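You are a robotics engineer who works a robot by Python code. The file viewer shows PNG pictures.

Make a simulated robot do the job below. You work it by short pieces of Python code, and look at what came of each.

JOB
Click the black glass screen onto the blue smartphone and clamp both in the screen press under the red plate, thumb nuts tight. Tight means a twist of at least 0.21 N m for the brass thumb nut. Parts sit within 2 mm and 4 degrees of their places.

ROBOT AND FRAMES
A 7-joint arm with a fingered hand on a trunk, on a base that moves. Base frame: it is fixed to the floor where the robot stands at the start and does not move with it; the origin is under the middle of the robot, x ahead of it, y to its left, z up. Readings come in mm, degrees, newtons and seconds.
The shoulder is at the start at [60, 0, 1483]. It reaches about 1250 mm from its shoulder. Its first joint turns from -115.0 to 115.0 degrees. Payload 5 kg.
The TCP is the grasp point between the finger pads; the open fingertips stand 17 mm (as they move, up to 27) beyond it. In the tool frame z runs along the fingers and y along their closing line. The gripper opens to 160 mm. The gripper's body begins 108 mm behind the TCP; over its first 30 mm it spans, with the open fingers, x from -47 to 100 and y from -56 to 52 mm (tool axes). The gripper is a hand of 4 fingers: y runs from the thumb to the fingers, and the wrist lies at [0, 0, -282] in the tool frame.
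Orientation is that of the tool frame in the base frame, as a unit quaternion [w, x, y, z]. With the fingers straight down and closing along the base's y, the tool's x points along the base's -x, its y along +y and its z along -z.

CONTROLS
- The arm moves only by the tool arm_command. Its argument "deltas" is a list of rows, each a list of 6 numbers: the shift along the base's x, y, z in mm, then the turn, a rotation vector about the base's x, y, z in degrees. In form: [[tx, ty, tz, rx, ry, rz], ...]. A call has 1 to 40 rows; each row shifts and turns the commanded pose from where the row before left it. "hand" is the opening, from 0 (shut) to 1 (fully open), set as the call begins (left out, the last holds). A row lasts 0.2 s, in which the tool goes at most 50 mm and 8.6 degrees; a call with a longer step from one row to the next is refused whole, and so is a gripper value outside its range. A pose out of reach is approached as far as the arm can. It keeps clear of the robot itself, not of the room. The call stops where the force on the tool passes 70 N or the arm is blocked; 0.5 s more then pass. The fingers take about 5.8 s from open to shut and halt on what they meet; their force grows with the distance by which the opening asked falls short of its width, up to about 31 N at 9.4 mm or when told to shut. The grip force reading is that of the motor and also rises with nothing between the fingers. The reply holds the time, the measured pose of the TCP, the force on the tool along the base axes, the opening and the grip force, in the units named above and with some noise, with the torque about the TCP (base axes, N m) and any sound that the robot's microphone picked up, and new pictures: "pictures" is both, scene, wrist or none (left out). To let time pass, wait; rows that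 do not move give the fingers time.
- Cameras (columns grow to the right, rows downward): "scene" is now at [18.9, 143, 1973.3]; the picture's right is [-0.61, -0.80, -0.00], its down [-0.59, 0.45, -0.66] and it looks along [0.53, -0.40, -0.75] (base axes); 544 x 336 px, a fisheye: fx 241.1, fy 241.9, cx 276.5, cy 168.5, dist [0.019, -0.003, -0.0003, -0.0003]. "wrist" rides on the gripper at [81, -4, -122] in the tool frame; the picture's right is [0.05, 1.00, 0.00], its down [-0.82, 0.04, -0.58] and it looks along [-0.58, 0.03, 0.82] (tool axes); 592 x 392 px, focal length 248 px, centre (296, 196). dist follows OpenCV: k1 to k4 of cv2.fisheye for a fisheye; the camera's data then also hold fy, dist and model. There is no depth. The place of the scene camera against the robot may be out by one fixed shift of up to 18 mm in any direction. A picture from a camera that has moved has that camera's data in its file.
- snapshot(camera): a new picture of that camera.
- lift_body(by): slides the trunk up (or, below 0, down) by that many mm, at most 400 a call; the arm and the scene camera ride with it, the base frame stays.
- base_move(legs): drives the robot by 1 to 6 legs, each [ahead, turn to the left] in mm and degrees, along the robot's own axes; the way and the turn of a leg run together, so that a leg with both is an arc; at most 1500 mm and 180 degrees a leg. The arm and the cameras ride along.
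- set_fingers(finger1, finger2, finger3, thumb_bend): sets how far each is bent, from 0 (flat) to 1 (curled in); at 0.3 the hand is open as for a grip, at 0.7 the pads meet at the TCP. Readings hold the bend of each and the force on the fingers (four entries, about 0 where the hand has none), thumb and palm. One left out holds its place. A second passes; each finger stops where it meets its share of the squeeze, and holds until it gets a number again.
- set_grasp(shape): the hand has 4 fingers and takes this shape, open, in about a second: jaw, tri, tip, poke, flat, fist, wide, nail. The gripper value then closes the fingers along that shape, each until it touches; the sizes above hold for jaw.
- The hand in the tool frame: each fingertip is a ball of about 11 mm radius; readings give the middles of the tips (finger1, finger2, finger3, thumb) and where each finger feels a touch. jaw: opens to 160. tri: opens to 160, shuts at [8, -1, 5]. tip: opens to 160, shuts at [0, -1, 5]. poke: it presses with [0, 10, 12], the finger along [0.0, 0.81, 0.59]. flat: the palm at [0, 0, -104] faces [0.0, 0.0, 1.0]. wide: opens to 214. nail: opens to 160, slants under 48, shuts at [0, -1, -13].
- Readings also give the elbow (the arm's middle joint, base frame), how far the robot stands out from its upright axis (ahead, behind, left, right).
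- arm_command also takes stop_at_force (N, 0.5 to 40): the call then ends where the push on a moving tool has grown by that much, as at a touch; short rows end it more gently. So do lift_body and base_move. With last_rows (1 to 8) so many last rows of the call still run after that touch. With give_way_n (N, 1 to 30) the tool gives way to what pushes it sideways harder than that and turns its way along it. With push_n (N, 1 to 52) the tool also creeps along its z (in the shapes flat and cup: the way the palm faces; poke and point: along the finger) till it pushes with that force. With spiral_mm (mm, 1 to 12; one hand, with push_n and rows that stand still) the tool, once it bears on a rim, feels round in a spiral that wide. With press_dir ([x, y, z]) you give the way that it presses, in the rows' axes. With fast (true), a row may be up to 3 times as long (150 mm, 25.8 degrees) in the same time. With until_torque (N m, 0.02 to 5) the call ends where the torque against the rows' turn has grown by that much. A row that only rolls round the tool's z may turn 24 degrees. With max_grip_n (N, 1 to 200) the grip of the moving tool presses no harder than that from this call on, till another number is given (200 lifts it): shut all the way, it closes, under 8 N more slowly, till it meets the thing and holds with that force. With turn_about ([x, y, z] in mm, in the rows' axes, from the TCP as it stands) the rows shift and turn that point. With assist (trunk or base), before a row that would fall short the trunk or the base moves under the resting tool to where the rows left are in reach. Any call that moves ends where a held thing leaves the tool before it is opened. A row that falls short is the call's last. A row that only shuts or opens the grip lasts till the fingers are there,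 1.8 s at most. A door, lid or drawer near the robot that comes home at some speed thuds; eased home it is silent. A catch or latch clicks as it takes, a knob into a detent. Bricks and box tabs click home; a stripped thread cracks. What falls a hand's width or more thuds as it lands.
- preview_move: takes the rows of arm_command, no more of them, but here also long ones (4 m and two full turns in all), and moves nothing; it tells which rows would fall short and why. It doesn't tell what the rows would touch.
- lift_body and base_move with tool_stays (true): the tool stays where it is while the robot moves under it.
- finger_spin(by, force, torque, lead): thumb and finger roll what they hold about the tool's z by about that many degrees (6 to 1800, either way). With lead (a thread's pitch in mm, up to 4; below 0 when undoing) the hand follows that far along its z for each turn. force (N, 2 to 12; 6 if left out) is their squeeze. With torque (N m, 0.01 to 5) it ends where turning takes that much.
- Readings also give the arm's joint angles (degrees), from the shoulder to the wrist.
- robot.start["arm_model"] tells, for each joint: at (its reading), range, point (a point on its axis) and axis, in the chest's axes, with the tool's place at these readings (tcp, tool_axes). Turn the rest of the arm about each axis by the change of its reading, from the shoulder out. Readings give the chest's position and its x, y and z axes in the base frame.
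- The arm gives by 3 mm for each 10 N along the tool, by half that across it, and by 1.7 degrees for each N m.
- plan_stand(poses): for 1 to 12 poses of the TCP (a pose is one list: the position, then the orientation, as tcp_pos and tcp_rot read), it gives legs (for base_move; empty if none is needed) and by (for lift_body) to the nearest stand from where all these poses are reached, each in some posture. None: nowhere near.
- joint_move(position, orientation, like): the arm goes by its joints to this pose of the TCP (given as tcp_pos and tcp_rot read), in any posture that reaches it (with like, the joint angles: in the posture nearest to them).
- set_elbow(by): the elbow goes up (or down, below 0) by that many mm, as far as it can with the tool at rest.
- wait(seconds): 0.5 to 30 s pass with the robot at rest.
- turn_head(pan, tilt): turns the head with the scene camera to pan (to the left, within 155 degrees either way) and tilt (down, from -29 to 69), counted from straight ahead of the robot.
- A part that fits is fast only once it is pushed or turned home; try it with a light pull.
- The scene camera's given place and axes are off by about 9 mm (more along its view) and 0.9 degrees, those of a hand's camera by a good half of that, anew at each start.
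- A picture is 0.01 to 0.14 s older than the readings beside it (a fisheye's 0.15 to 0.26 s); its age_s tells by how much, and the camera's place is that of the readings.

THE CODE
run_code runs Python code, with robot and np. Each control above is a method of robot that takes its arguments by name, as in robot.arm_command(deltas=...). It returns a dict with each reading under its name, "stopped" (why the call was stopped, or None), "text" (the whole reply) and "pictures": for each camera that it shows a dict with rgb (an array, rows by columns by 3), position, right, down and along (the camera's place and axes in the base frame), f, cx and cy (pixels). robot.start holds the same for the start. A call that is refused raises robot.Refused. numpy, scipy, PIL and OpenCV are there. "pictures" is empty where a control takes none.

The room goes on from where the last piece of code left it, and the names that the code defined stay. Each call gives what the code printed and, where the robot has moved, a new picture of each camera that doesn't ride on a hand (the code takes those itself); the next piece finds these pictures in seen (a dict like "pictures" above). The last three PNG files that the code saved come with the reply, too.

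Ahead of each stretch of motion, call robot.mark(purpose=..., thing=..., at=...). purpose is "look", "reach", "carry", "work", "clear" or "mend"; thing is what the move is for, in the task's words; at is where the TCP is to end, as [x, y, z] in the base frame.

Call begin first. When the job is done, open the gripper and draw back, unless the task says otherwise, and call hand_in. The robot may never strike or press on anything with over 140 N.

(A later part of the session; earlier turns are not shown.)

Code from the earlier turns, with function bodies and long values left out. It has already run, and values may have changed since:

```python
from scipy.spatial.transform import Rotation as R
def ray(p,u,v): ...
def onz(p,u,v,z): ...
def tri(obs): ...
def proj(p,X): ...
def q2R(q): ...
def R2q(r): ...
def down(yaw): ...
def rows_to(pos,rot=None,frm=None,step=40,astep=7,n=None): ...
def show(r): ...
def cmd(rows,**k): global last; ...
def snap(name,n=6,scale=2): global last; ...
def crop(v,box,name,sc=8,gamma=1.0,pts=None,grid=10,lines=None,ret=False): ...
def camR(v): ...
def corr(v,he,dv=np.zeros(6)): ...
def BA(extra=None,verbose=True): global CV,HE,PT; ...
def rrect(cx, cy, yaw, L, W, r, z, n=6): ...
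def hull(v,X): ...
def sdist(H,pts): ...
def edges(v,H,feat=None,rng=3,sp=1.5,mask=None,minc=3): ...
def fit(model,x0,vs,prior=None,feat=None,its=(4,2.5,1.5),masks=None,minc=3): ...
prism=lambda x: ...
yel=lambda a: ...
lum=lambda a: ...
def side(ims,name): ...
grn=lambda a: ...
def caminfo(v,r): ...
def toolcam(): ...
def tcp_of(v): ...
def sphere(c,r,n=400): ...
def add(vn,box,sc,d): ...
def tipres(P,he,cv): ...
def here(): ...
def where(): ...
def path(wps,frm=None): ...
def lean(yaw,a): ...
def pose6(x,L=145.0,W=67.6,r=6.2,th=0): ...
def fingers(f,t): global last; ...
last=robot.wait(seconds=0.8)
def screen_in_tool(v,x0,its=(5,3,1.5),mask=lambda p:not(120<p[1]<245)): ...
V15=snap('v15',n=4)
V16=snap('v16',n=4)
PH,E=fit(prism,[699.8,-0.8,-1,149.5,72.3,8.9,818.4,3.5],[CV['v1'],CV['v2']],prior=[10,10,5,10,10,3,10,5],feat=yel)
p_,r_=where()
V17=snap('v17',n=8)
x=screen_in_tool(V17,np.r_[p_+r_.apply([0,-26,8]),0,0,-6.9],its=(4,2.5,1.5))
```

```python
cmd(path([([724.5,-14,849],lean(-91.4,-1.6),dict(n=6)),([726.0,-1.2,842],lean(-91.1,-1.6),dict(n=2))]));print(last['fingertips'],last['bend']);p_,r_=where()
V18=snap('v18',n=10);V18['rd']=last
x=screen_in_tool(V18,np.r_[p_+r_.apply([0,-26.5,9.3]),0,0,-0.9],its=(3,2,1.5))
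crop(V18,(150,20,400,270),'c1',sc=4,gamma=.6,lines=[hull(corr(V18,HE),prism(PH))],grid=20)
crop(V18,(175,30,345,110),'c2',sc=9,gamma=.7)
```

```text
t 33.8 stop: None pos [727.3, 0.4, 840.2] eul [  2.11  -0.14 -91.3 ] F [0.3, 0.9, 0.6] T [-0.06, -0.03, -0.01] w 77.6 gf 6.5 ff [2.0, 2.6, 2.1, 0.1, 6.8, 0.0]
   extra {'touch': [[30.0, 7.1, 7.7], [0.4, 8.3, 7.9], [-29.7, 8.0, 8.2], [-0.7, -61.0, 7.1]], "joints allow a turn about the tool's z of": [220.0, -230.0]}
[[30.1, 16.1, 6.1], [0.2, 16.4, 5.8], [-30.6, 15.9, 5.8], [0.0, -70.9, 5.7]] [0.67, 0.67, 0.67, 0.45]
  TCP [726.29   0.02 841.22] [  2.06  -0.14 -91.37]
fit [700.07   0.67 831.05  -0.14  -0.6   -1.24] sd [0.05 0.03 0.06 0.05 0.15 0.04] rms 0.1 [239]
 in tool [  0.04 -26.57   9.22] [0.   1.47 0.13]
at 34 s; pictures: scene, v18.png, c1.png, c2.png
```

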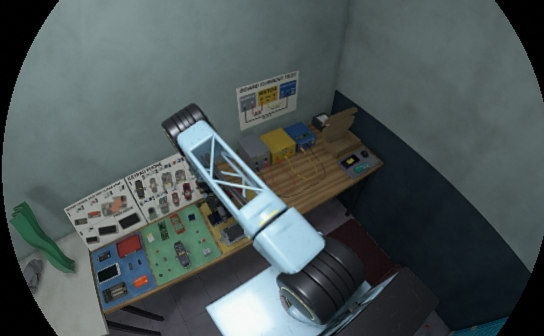

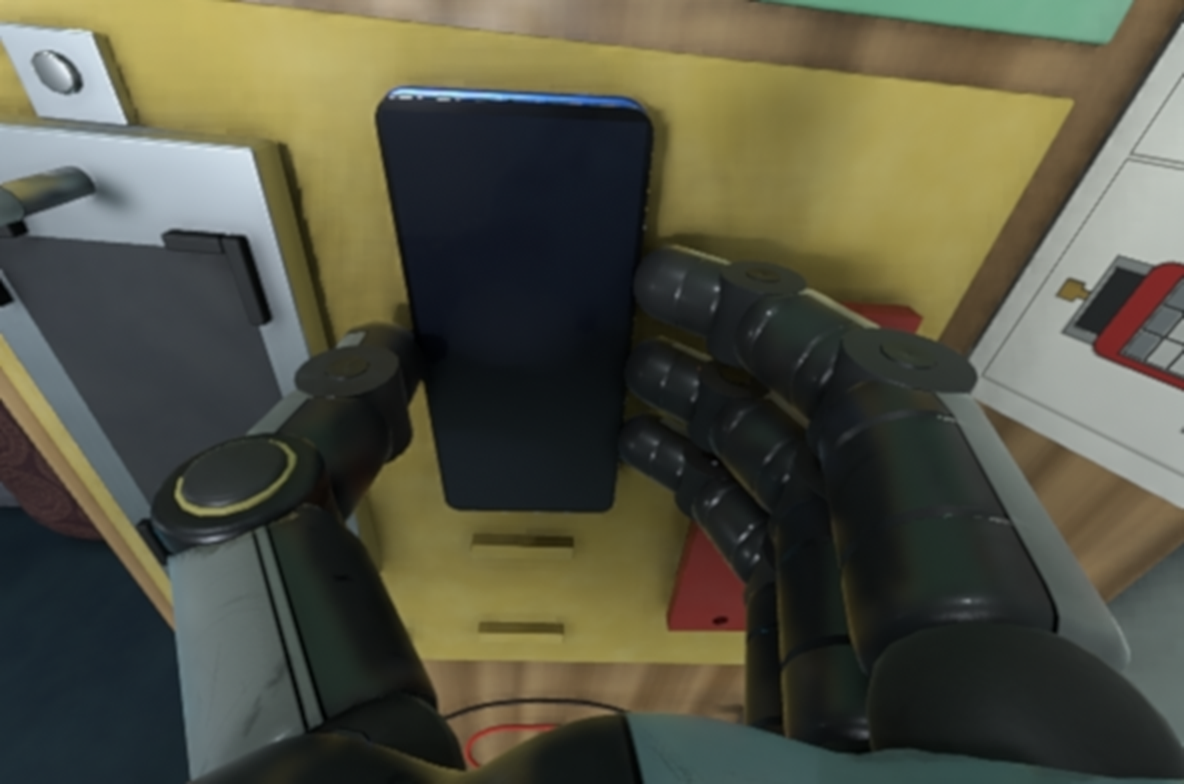

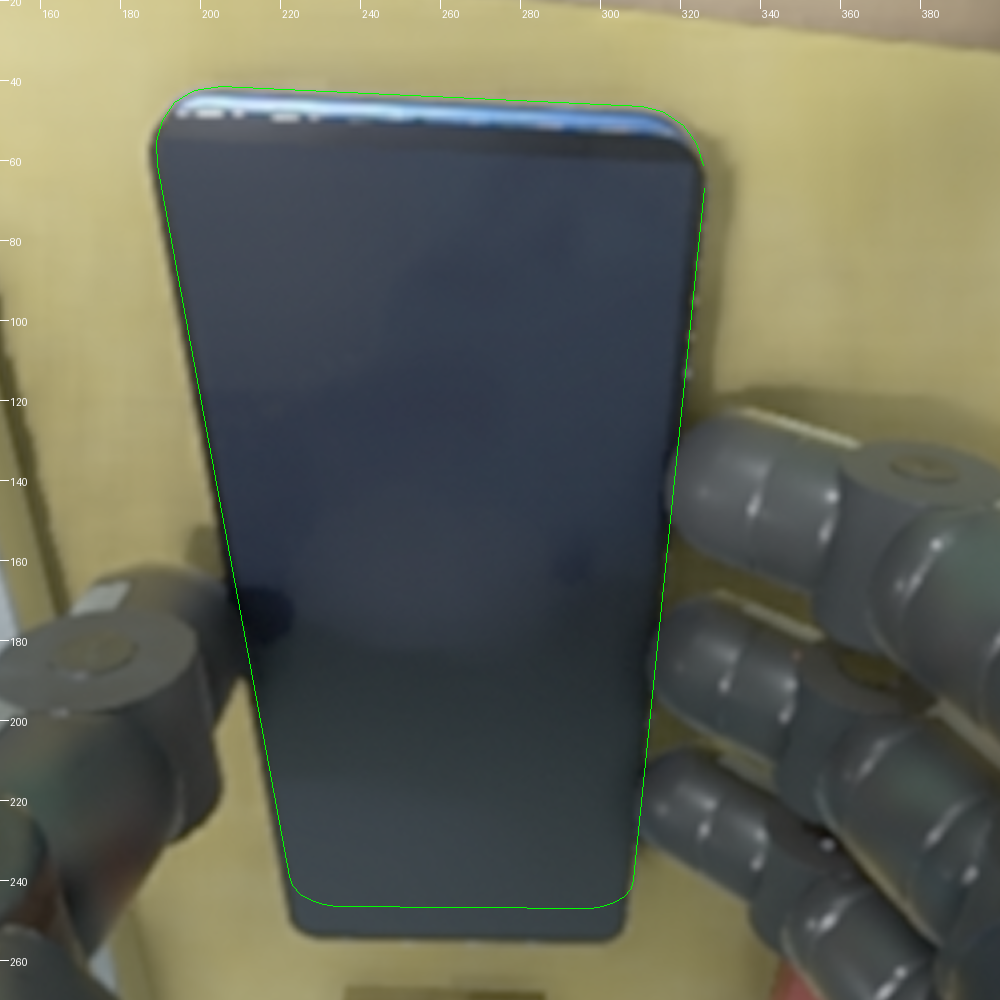

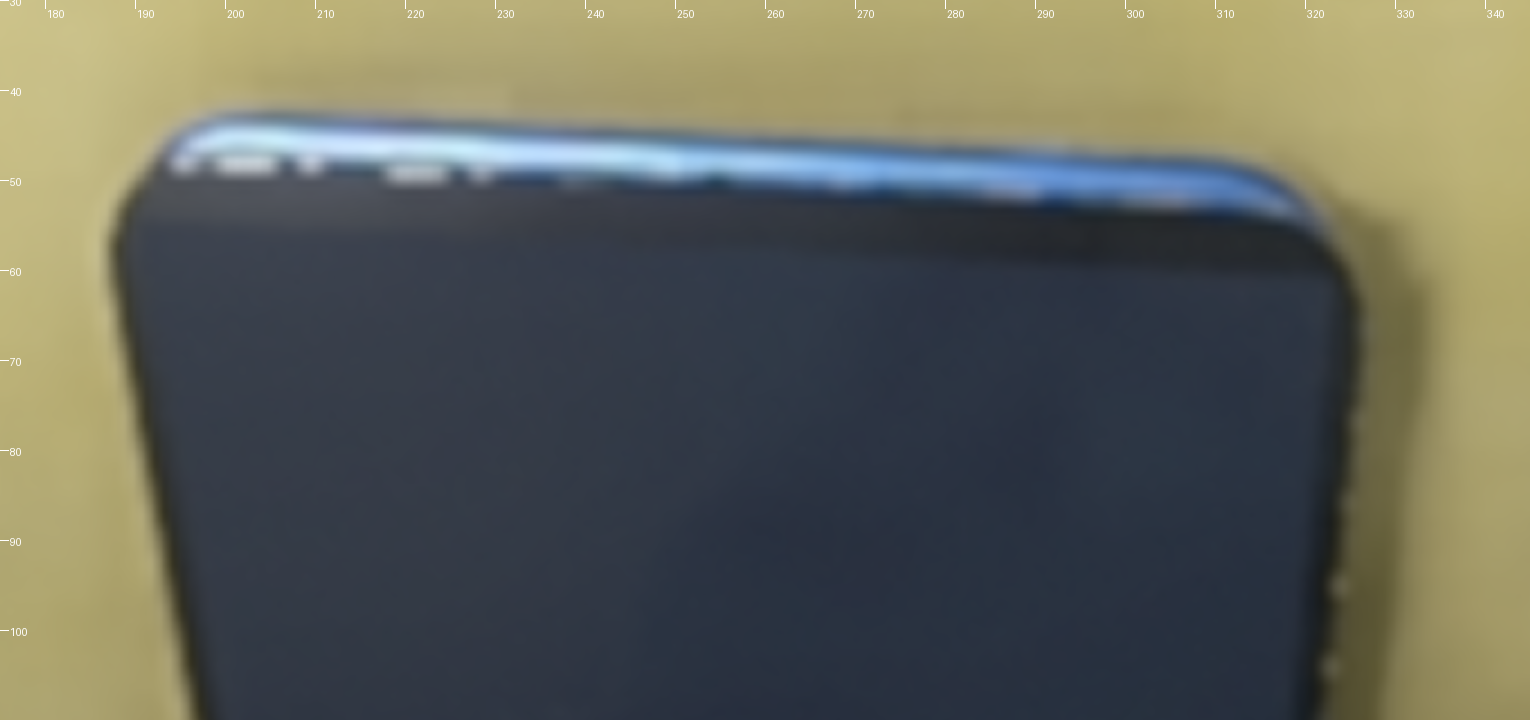

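```python
c=corr(V18,HE)
ph,E=fit(prism,PH,[c],prior=[3,3,.3,.001,.001,.001,.001,.001],feat=yel,masks=[lambda p:p[1]<46+(p[0]-190)*0.05],its=(3,2,1.5))
def obj_delta(xo,target,p_):
    # xo,target: [x,y,z,rx,ry,rz]; returns tool delta row
    dR=R.from_euler('xyz',target[3:],degrees=True)*R.from_euler('xyz',xo[3:],degrees=True).inv()
    pn=np.array(target[:3])+dR.apply(p_-np.array(xo[:3]))
    return np.r_[pn-p_,dR.as_rotvec(degrees=True)]
d=obj_delta(x,[ph[0],ph[1],x[2]-4.5,0,0,ph[2]],p_);print(d)
cmd([list(d/3)]*3,stop_at_force=2.5);p_,r_=where()
V19=snap('v19',n=12);V19['rd']=last
c=corr(V19,HE)
crop(V19,(150,20,400,270),'c1',sc=4,gamma=.6,grid=20)
crop(V19,(175,30,345,140),'c2',sc=9,gamma=.7)
```

```text
fit [699.4   -1.23  -1.27 149.98  72.59   8.95 818.38   3.36] sd [0.31 0.02 0.07 0.   0.   0.   0.   0.  ] rms 0.1 [85]
[-0.57 -1.94 -4.77  0.16  0.59 -0.03]
t 34.9 stop: None pos [728.5, -3.5, 837.3] eul [  1.13   0.01 -91.3 ] F [-0.3, -0.8, -0.7] T [0.0, -0.04, 0.02] w 77.6 gf 6.5 ff [1.9, 2.7, 2.0, 0.0, 6.8, 0.0]
   extra {'touch': [[30.2, 8.0, 8.4], [-0.1, 8.4, 8.2], [-29.7, 8.6, 8.2], [0.0, -60.7, 6.9]], "joints allow a turn about the tool's z of": [220.0, -220.0]}
  TCP [726.69  -3.24 837.58] [  1.18  -0.05 -91.33]
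at 35 s; pictures: scene, v19.png, c1.png, c2.png
```

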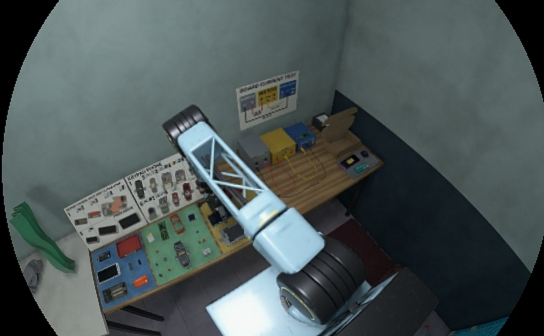

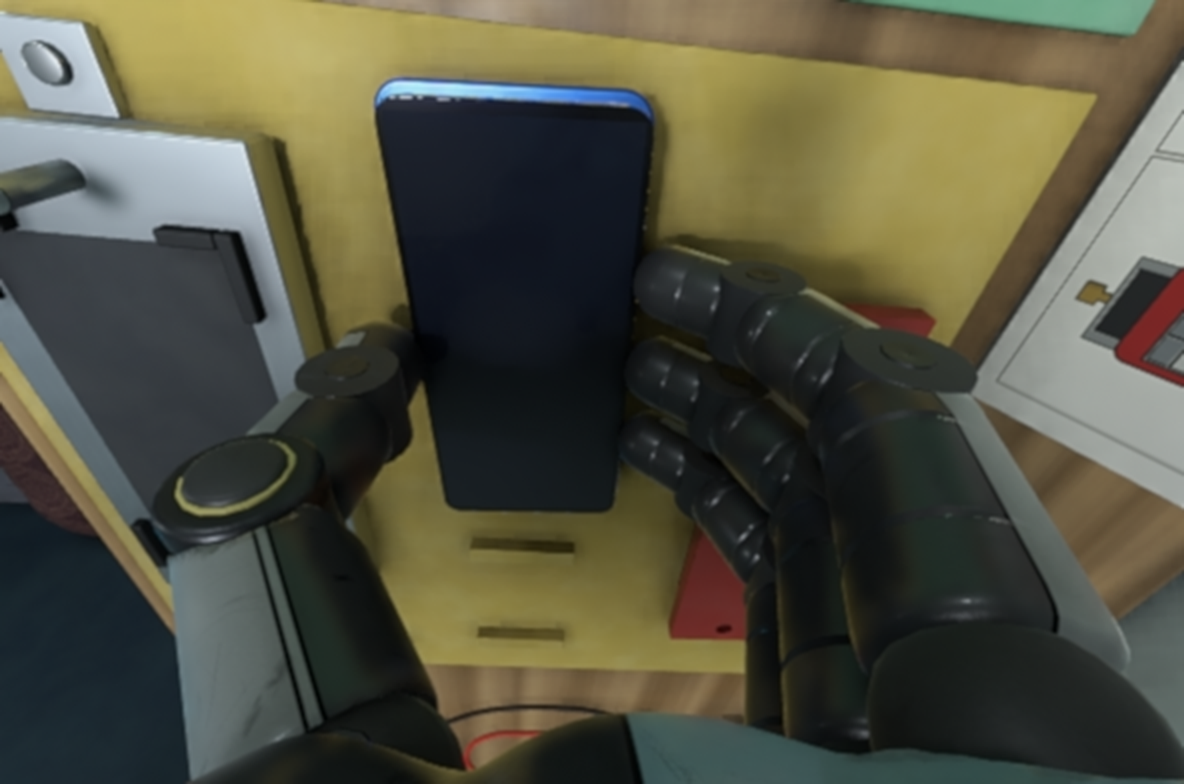

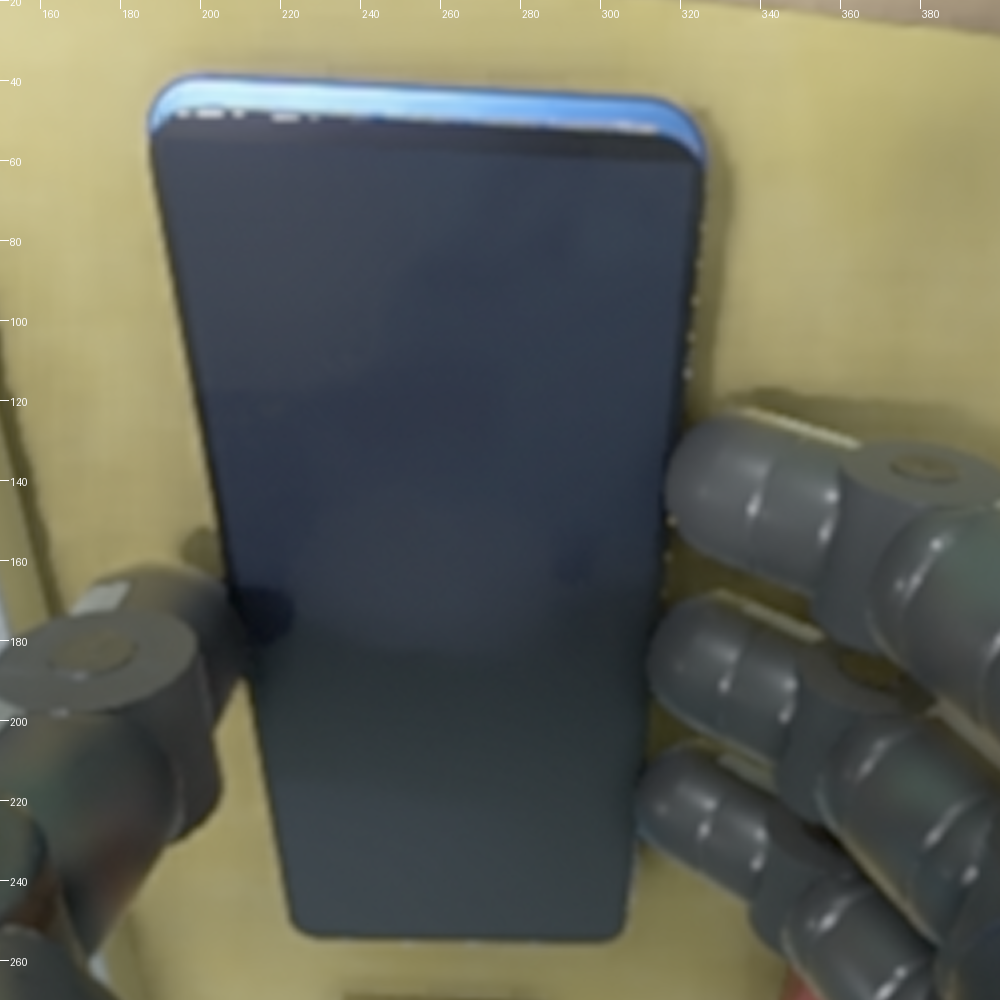

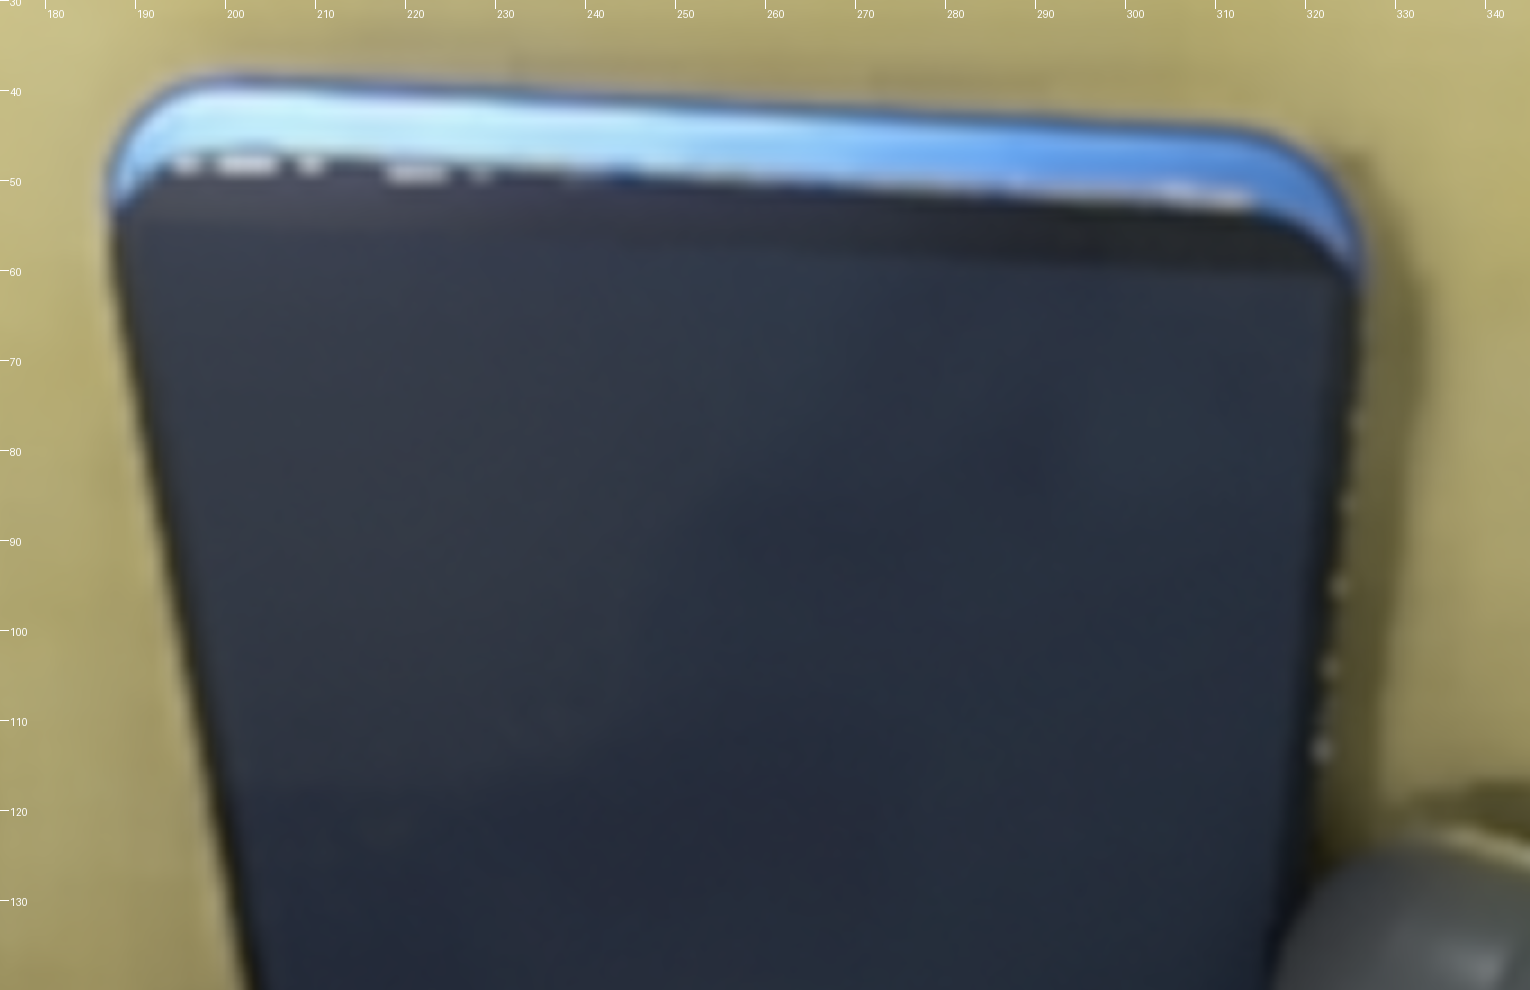

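```python
x=screen_in_tool(V19,np.r_[p_+r_.apply([0,-26.5,9.3]),0,0.4,-1.2],its=(2,1.5),mask=lambda p:not(120<p[1]<245) and p[1]>66 or (p[1]<60 and 230<p[0]<300))
def from_tool(v,pt,eul):
    p_,r_=tcp_of(v);return np.r_[p_+r_.apply(pt),(r_*down(-90).inv()*R.from_euler('xyz',eul,degrees=True)).as_euler('xyz',degrees=True)]
xs=from_tool(V19,[-0.05,-26.52,9.26],[0.02,1.55,0.16]);print(xs)
for v,m in ((V17,lambda p:p[1]<47-(p[0]-250)*0.02 and (p[0]>250 or p[1]<43)),(V18,lambda p:p[1]<46+(p[0]-190)*0.05),(V19,lambda p:p[1]<51+(p[0]-190)*0.05)):
    ph,E=fit(prism,PH,[corr(v,HE)],prior=[3,3,1,.001,3,2,.001,.001],feat=yel,masks=[m],its=(3,2,1.5))
crop(V19,(175,30,345,140),'c2',sc=9,gamma=.7,pts=E[0],lines=[hull(c,prism(ph)),hull(c,pose6(xs))])
crop(V17,(180,0,350,70),'c1',sc=9,gamma=1.6)
```

```text
fit [700.32  -2.54 827.85  -0.05   0.26  -1.2 ] sd [0.06 0.02 0.07 0.05 0.15 0.05] rms 0.1 [187]
 in tool [  0.09 -26.57   9.18] [0.   1.45 0.13]
[700.37  -2.69 827.77  -0.03   0.37  -1.17]
fit [698.87  -0.7   -0.81 149.98  72.21   7.74 818.38   3.36] sd [0.11 0.03 0.1  0.   0.06 0.16 0.   0.  ] rms 0.09 [105]
fit [698.96  -1.23  -1.3  149.98  72.53   7.97 818.38   3.36] sd [0.12 0.02 0.06 0.   1.72 1.11 0.   0.  ] rms 0.1 [87]
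fit [699.1   -2.44  -1.46 149.98  72.11   8.   818.38   3.36] sd [0.06 0.02 0.06 0.   0.36 0.32 0.   0.  ] rms 0.1 [103]
at 35 s; pictures: c2.png, c1.png
```

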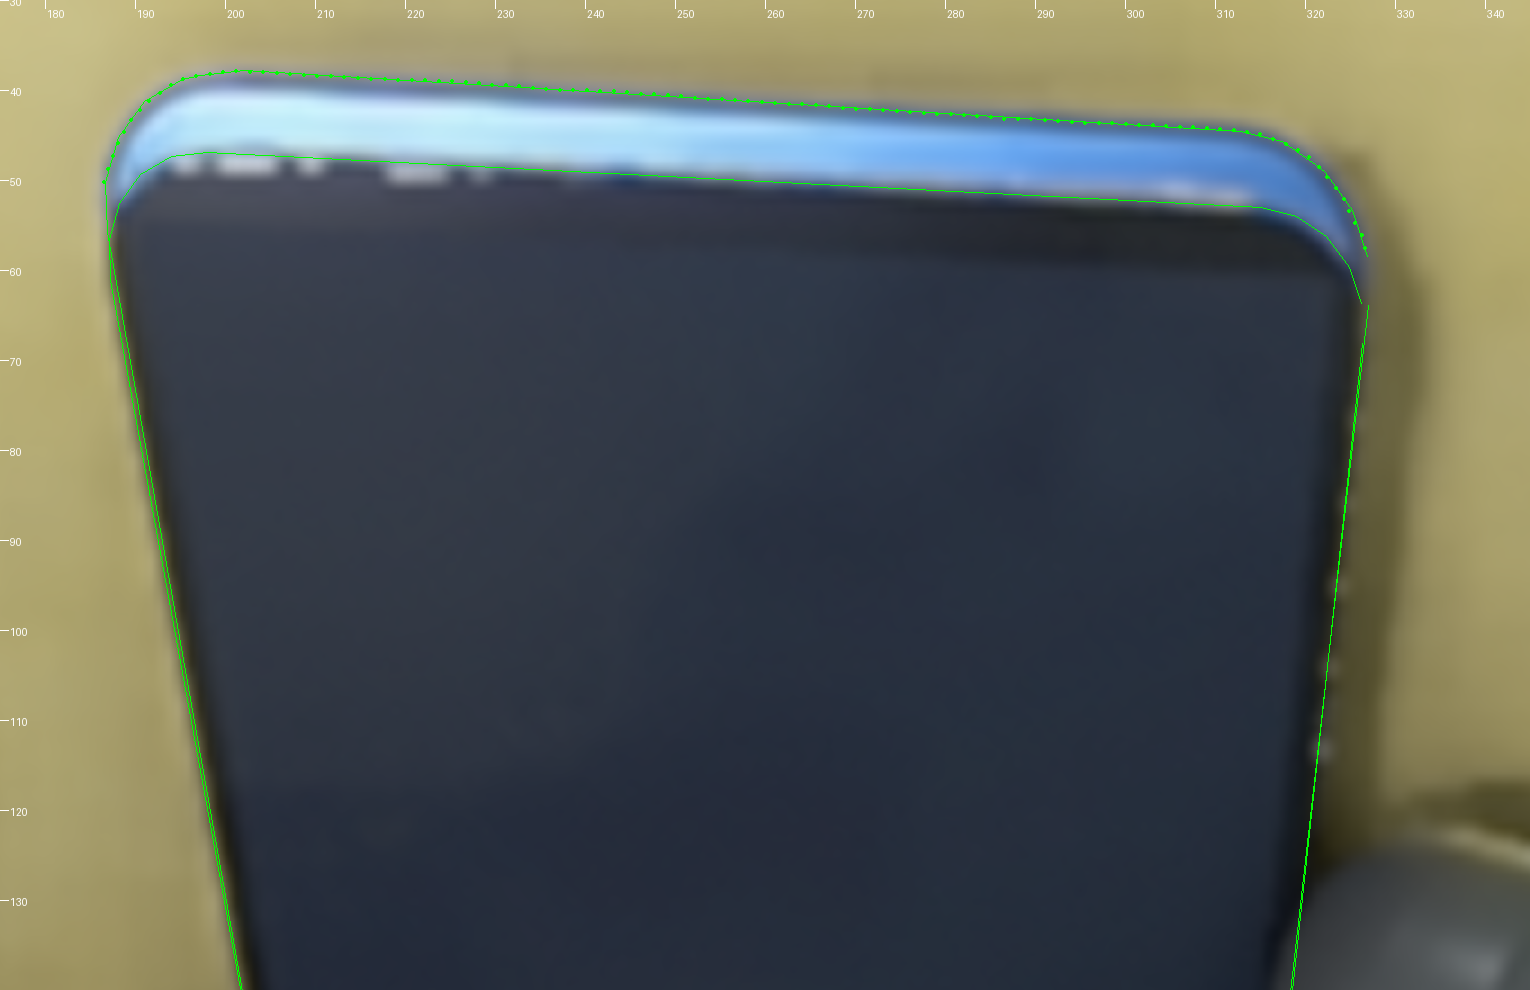

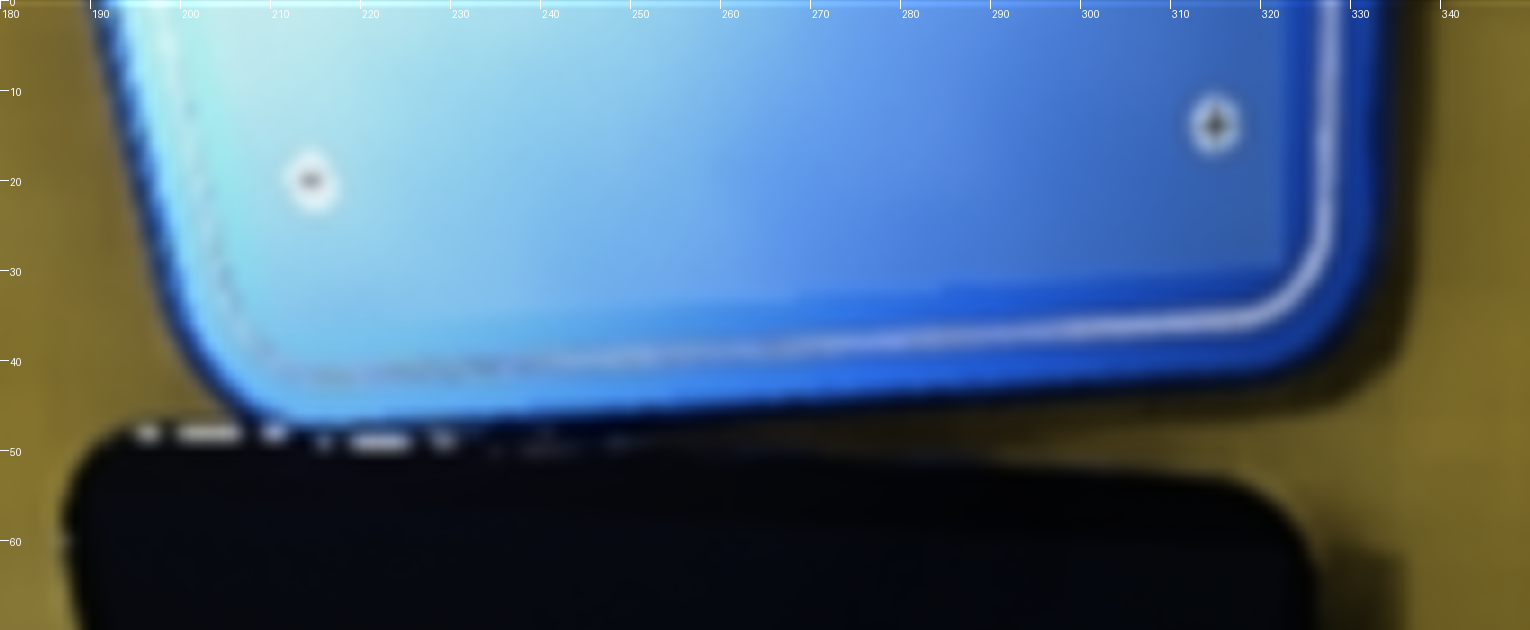

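```python
cmd([[-0.5,0.2,-0.8,0,-0.15,0],[-0.4,0.2,-0.8,0,-0.15,0]]+[[0,0,-0.6,0,0,0]]*4,stop_at_force=2);p_,r_=where()
V20=snap('v20',n=12);V20['rd']=last
c=corr(V20,HE)
xs=from_tool(V20,[-0.05,-26.52,9.26],[0.02,1.55,0.16]);print(xs)
PH2=np.array([699.3,-1.5,-1.1,149.8,72.2,7.9,818.38,3.36])
ph,E=fit(prism,PH2,[c],prior=[3,3,1,.001,3,.01,.001,.001],feat=yel,masks=[lambda p:p[1]<51+(p[0]-190)*0.05],its=(4,2,1.5))
crop(V20,(150,20,400,270),'c1',sc=5,gamma=.6,grid=20)
```

```text
t 36.3 stop: None pos [727.7, 0.0, 832.6] eul [  0.97   0.01 -91.3 ] F [-0.1, 0.1, 1.0] T [-0.04, 0.05, 0.01] w 77.6 gf 6.7 ff [1.8, 2.6, 2.0, 0.0, 7.2, 0.0]
   extra {'touch': [[30.0, 7.1, 8.8], [0.3, 8.1, 8.6], [-29.7, 8.5, 9.4], [0.4, -61.5, 8.2]], "joints allow a turn about the tool's z of": [220.0, -220.0]}
  TCP [725.63  -1.14 833.81] [  1.14  -0.   -91.37]
[699.3   -0.56 824.02   0.01   0.41  -1.21]
fit [698.98  -1.74  -1.37 149.8   72.4    7.9  818.38   3.36] sd [0.06 0.02 0.05 0.   0.13 0.01 0.   0.  ] rms 0.09 [99]
at 36 s; pictures: scene, v20.png, c1.png
```

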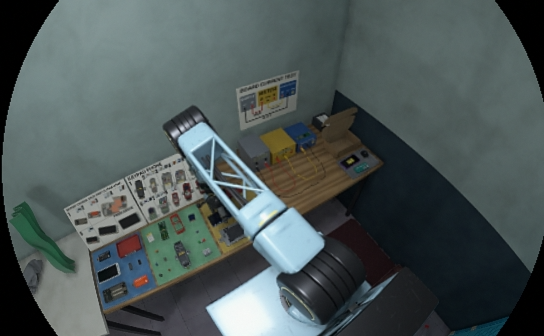

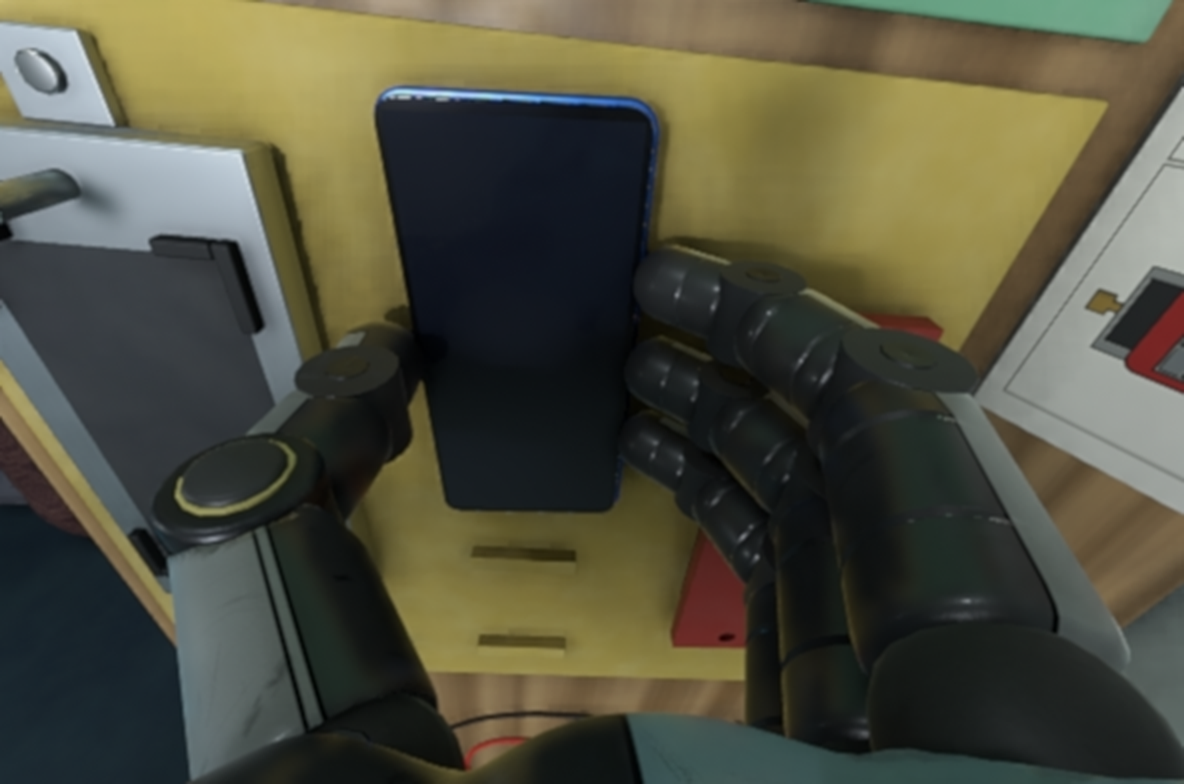

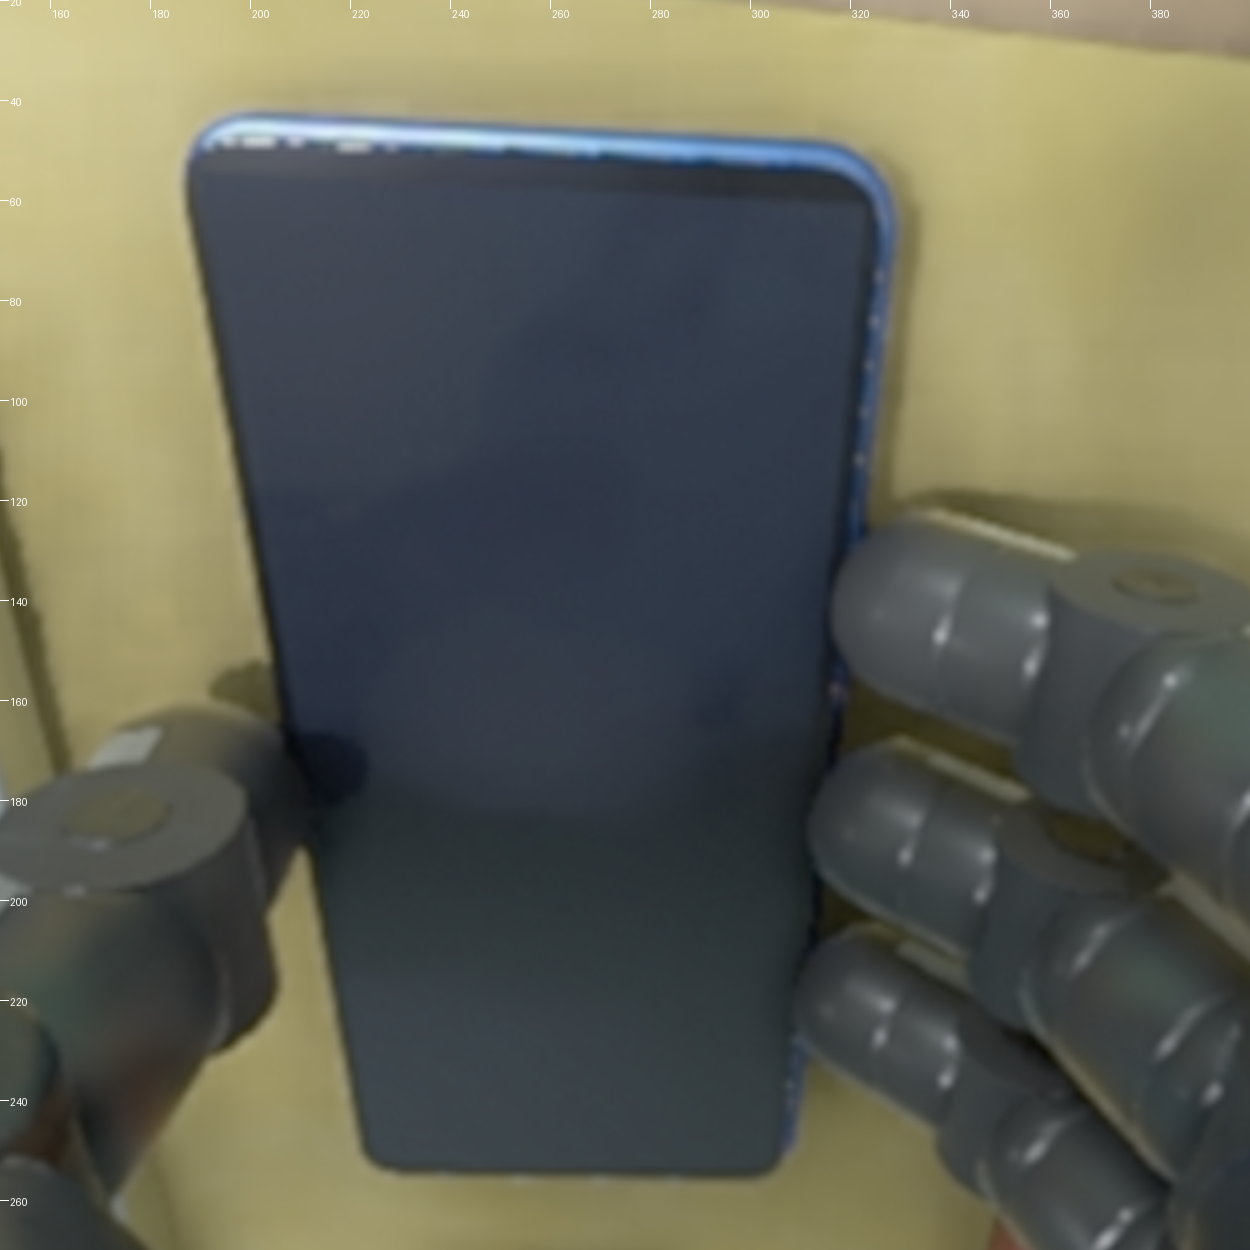

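```python
cmd([[-0.05,-0.5,0,0,0,0]]);p_,r_=where()
def relcheck(name):
    global xs,ph,c
    v=snap(name,n=12);v['rd']=last
    c=corr(v,HE)
    xs=from_tool(v,[-0.05,-26.52,9.26],[0.02,1.55,0.16]);print(xs)
    ph,E=fit(prism,PH2,[c],prior=[3,3,1,.001,3,.01,.001,.001],feat=yel,masks=[lambda p:p[1]<51+(p[0]-190)*0.05],its=(4,2,1.5))
    ph,E=fit(prism,ph,[c],prior=[3,3,1,.001,3,.01,.001,.001],feat=yel,masks=[lambda p:p[1]<51+(p[0]-190)*0.05 or (p[0]>300 and (p[1]<120 or 232<p[1]<246))],its=(2,1.5))
    crop(v,(150,20,400,270),'c1',sc=5,gamma=.6,grid=20)
    return v
V21=relcheck('v21')
```

```text
t 36.7 stop: None pos [725.9, -2.0, 833.4] eul [  0.97   0.01 -91.3 ] F [-1.1, -0.3, 0.2] T [0.01, 0.01, 0.0] w 77.6 gf 6.7 ff [1.9, 2.3, 1.9, 0.0, 7.2, 0.0]
   extra {'touch': [[29.7, 7.1, 8.0], [0.2, 8.4, 9.6], [-30.5, 8.2, 9.2], [-0.5, -61.5, 7.8]], "joints allow a turn about the tool's z of": [220.0, -220.0]}
  TCP [725.27  -1.9  832.88] [  1.06   0.01 -91.37]
[698.93  -1.32 823.13   0.03   0.49  -1.21]
fit [698.61  -1.24  -1.46 149.8   71.65   7.9  818.38   3.36] sd [0.06 0.02 0.05 0.   0.12 0.01 0.   0.  ] rms 0.09 [102]
fit [698.69  -1.25  -1.4  149.8   71.76   7.9  818.38   3.36] sd [0.06 0.02 0.05 0.   0.09 0.01 0.   0.  ] rms 0.1 [155]
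at 37 s; pictures: scene, v21.png, c1.png
```

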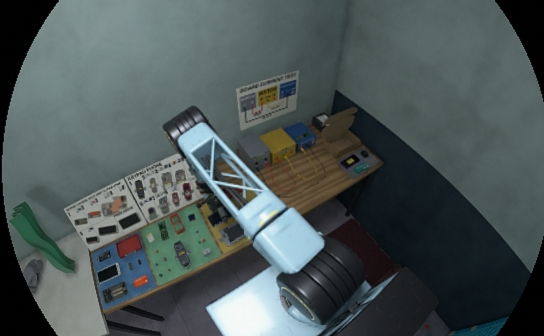

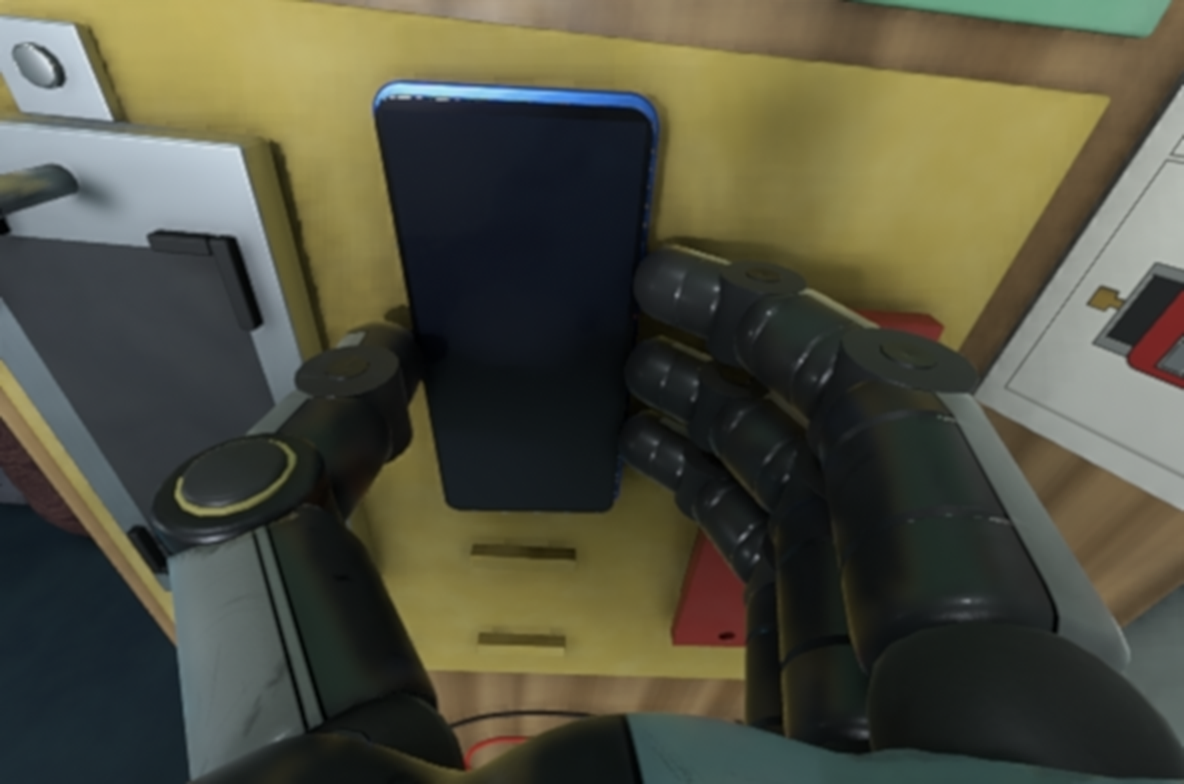

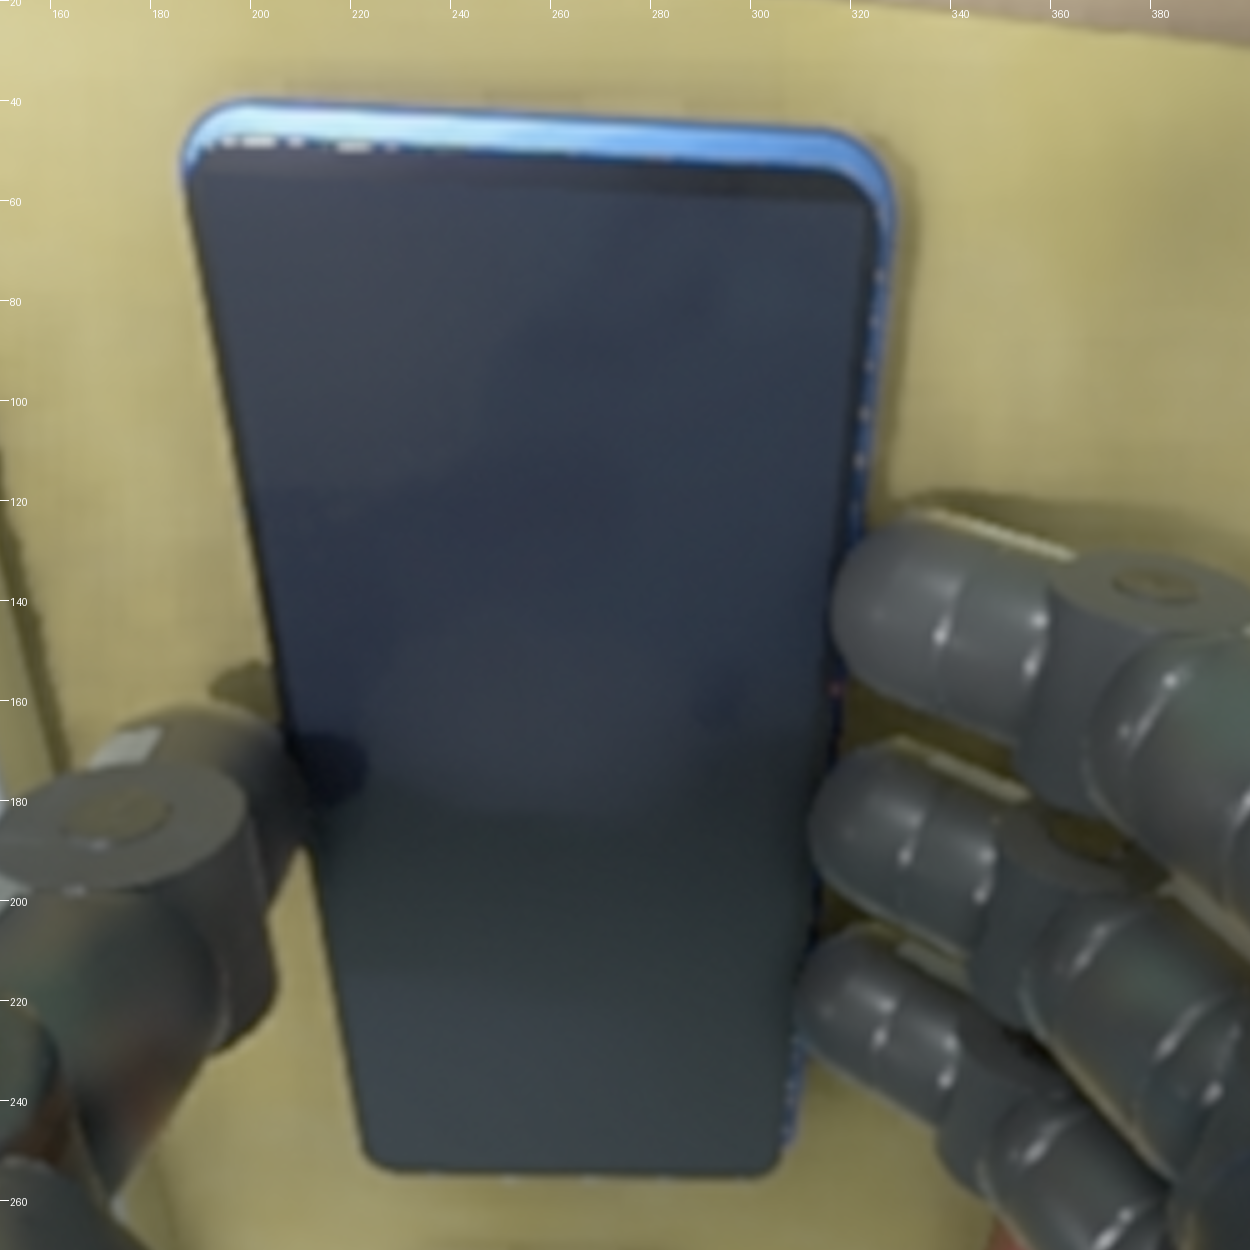

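```python
cmd([[0,0,-0.6,0,0,0]]*5,stop_at_force=4);p_,r_=where()
V22=relcheck('v22')
```

```text
t 38.1 stop: stopped in row 4: the force on the tool changed by as much as was asked; the commanded pose now lies on the row's line, as far along as the tool got pos [725.6, -2.3, 833.0] eul [  0.97   0.01 -91.3 ] F [0.5, 0.7, 1.5] T [0.01, 0.03, -0.01] w 77.3 gf 6.6 ff [2.0, 2.7, 2.1, 0.1, 6.9, 0.1]
   extra {'touch': [[29.6, 7.8, 8.7], [-0.6, 8.4, 9.9], [-29.6, 7.6, 9.8], [-0.2, -60.7, 9.0]], "joints allow a turn about the tool's z of": [220.0, -220.0], 'stopped in row 4': "the force on the tool changed by as much as was asked; the commanded pose now lies on the row's line, as far along as the tool got"}
  TCP [725.03  -2.14 832.5 ] [  1.08  -0.   -91.42]
[698.69  -1.53 822.74   0.02   0.47  -1.26]
fit [698.55  -1.28  -1.48 149.8   71.69   7.9  818.38   3.36] sd [0.06 0.02 0.05 0.   0.11 0.01 0.   0.  ] rms 0.1 [104]
fit [698.62  -1.29  -1.41 149.8   71.74   7.9  818.38   3.36] sd [0.06 0.02 0.05 0.   0.08 0.01 0.   0.  ] rms 0.1 [154]
at 38 s; pictures: scene, v22.png, c1.png
```

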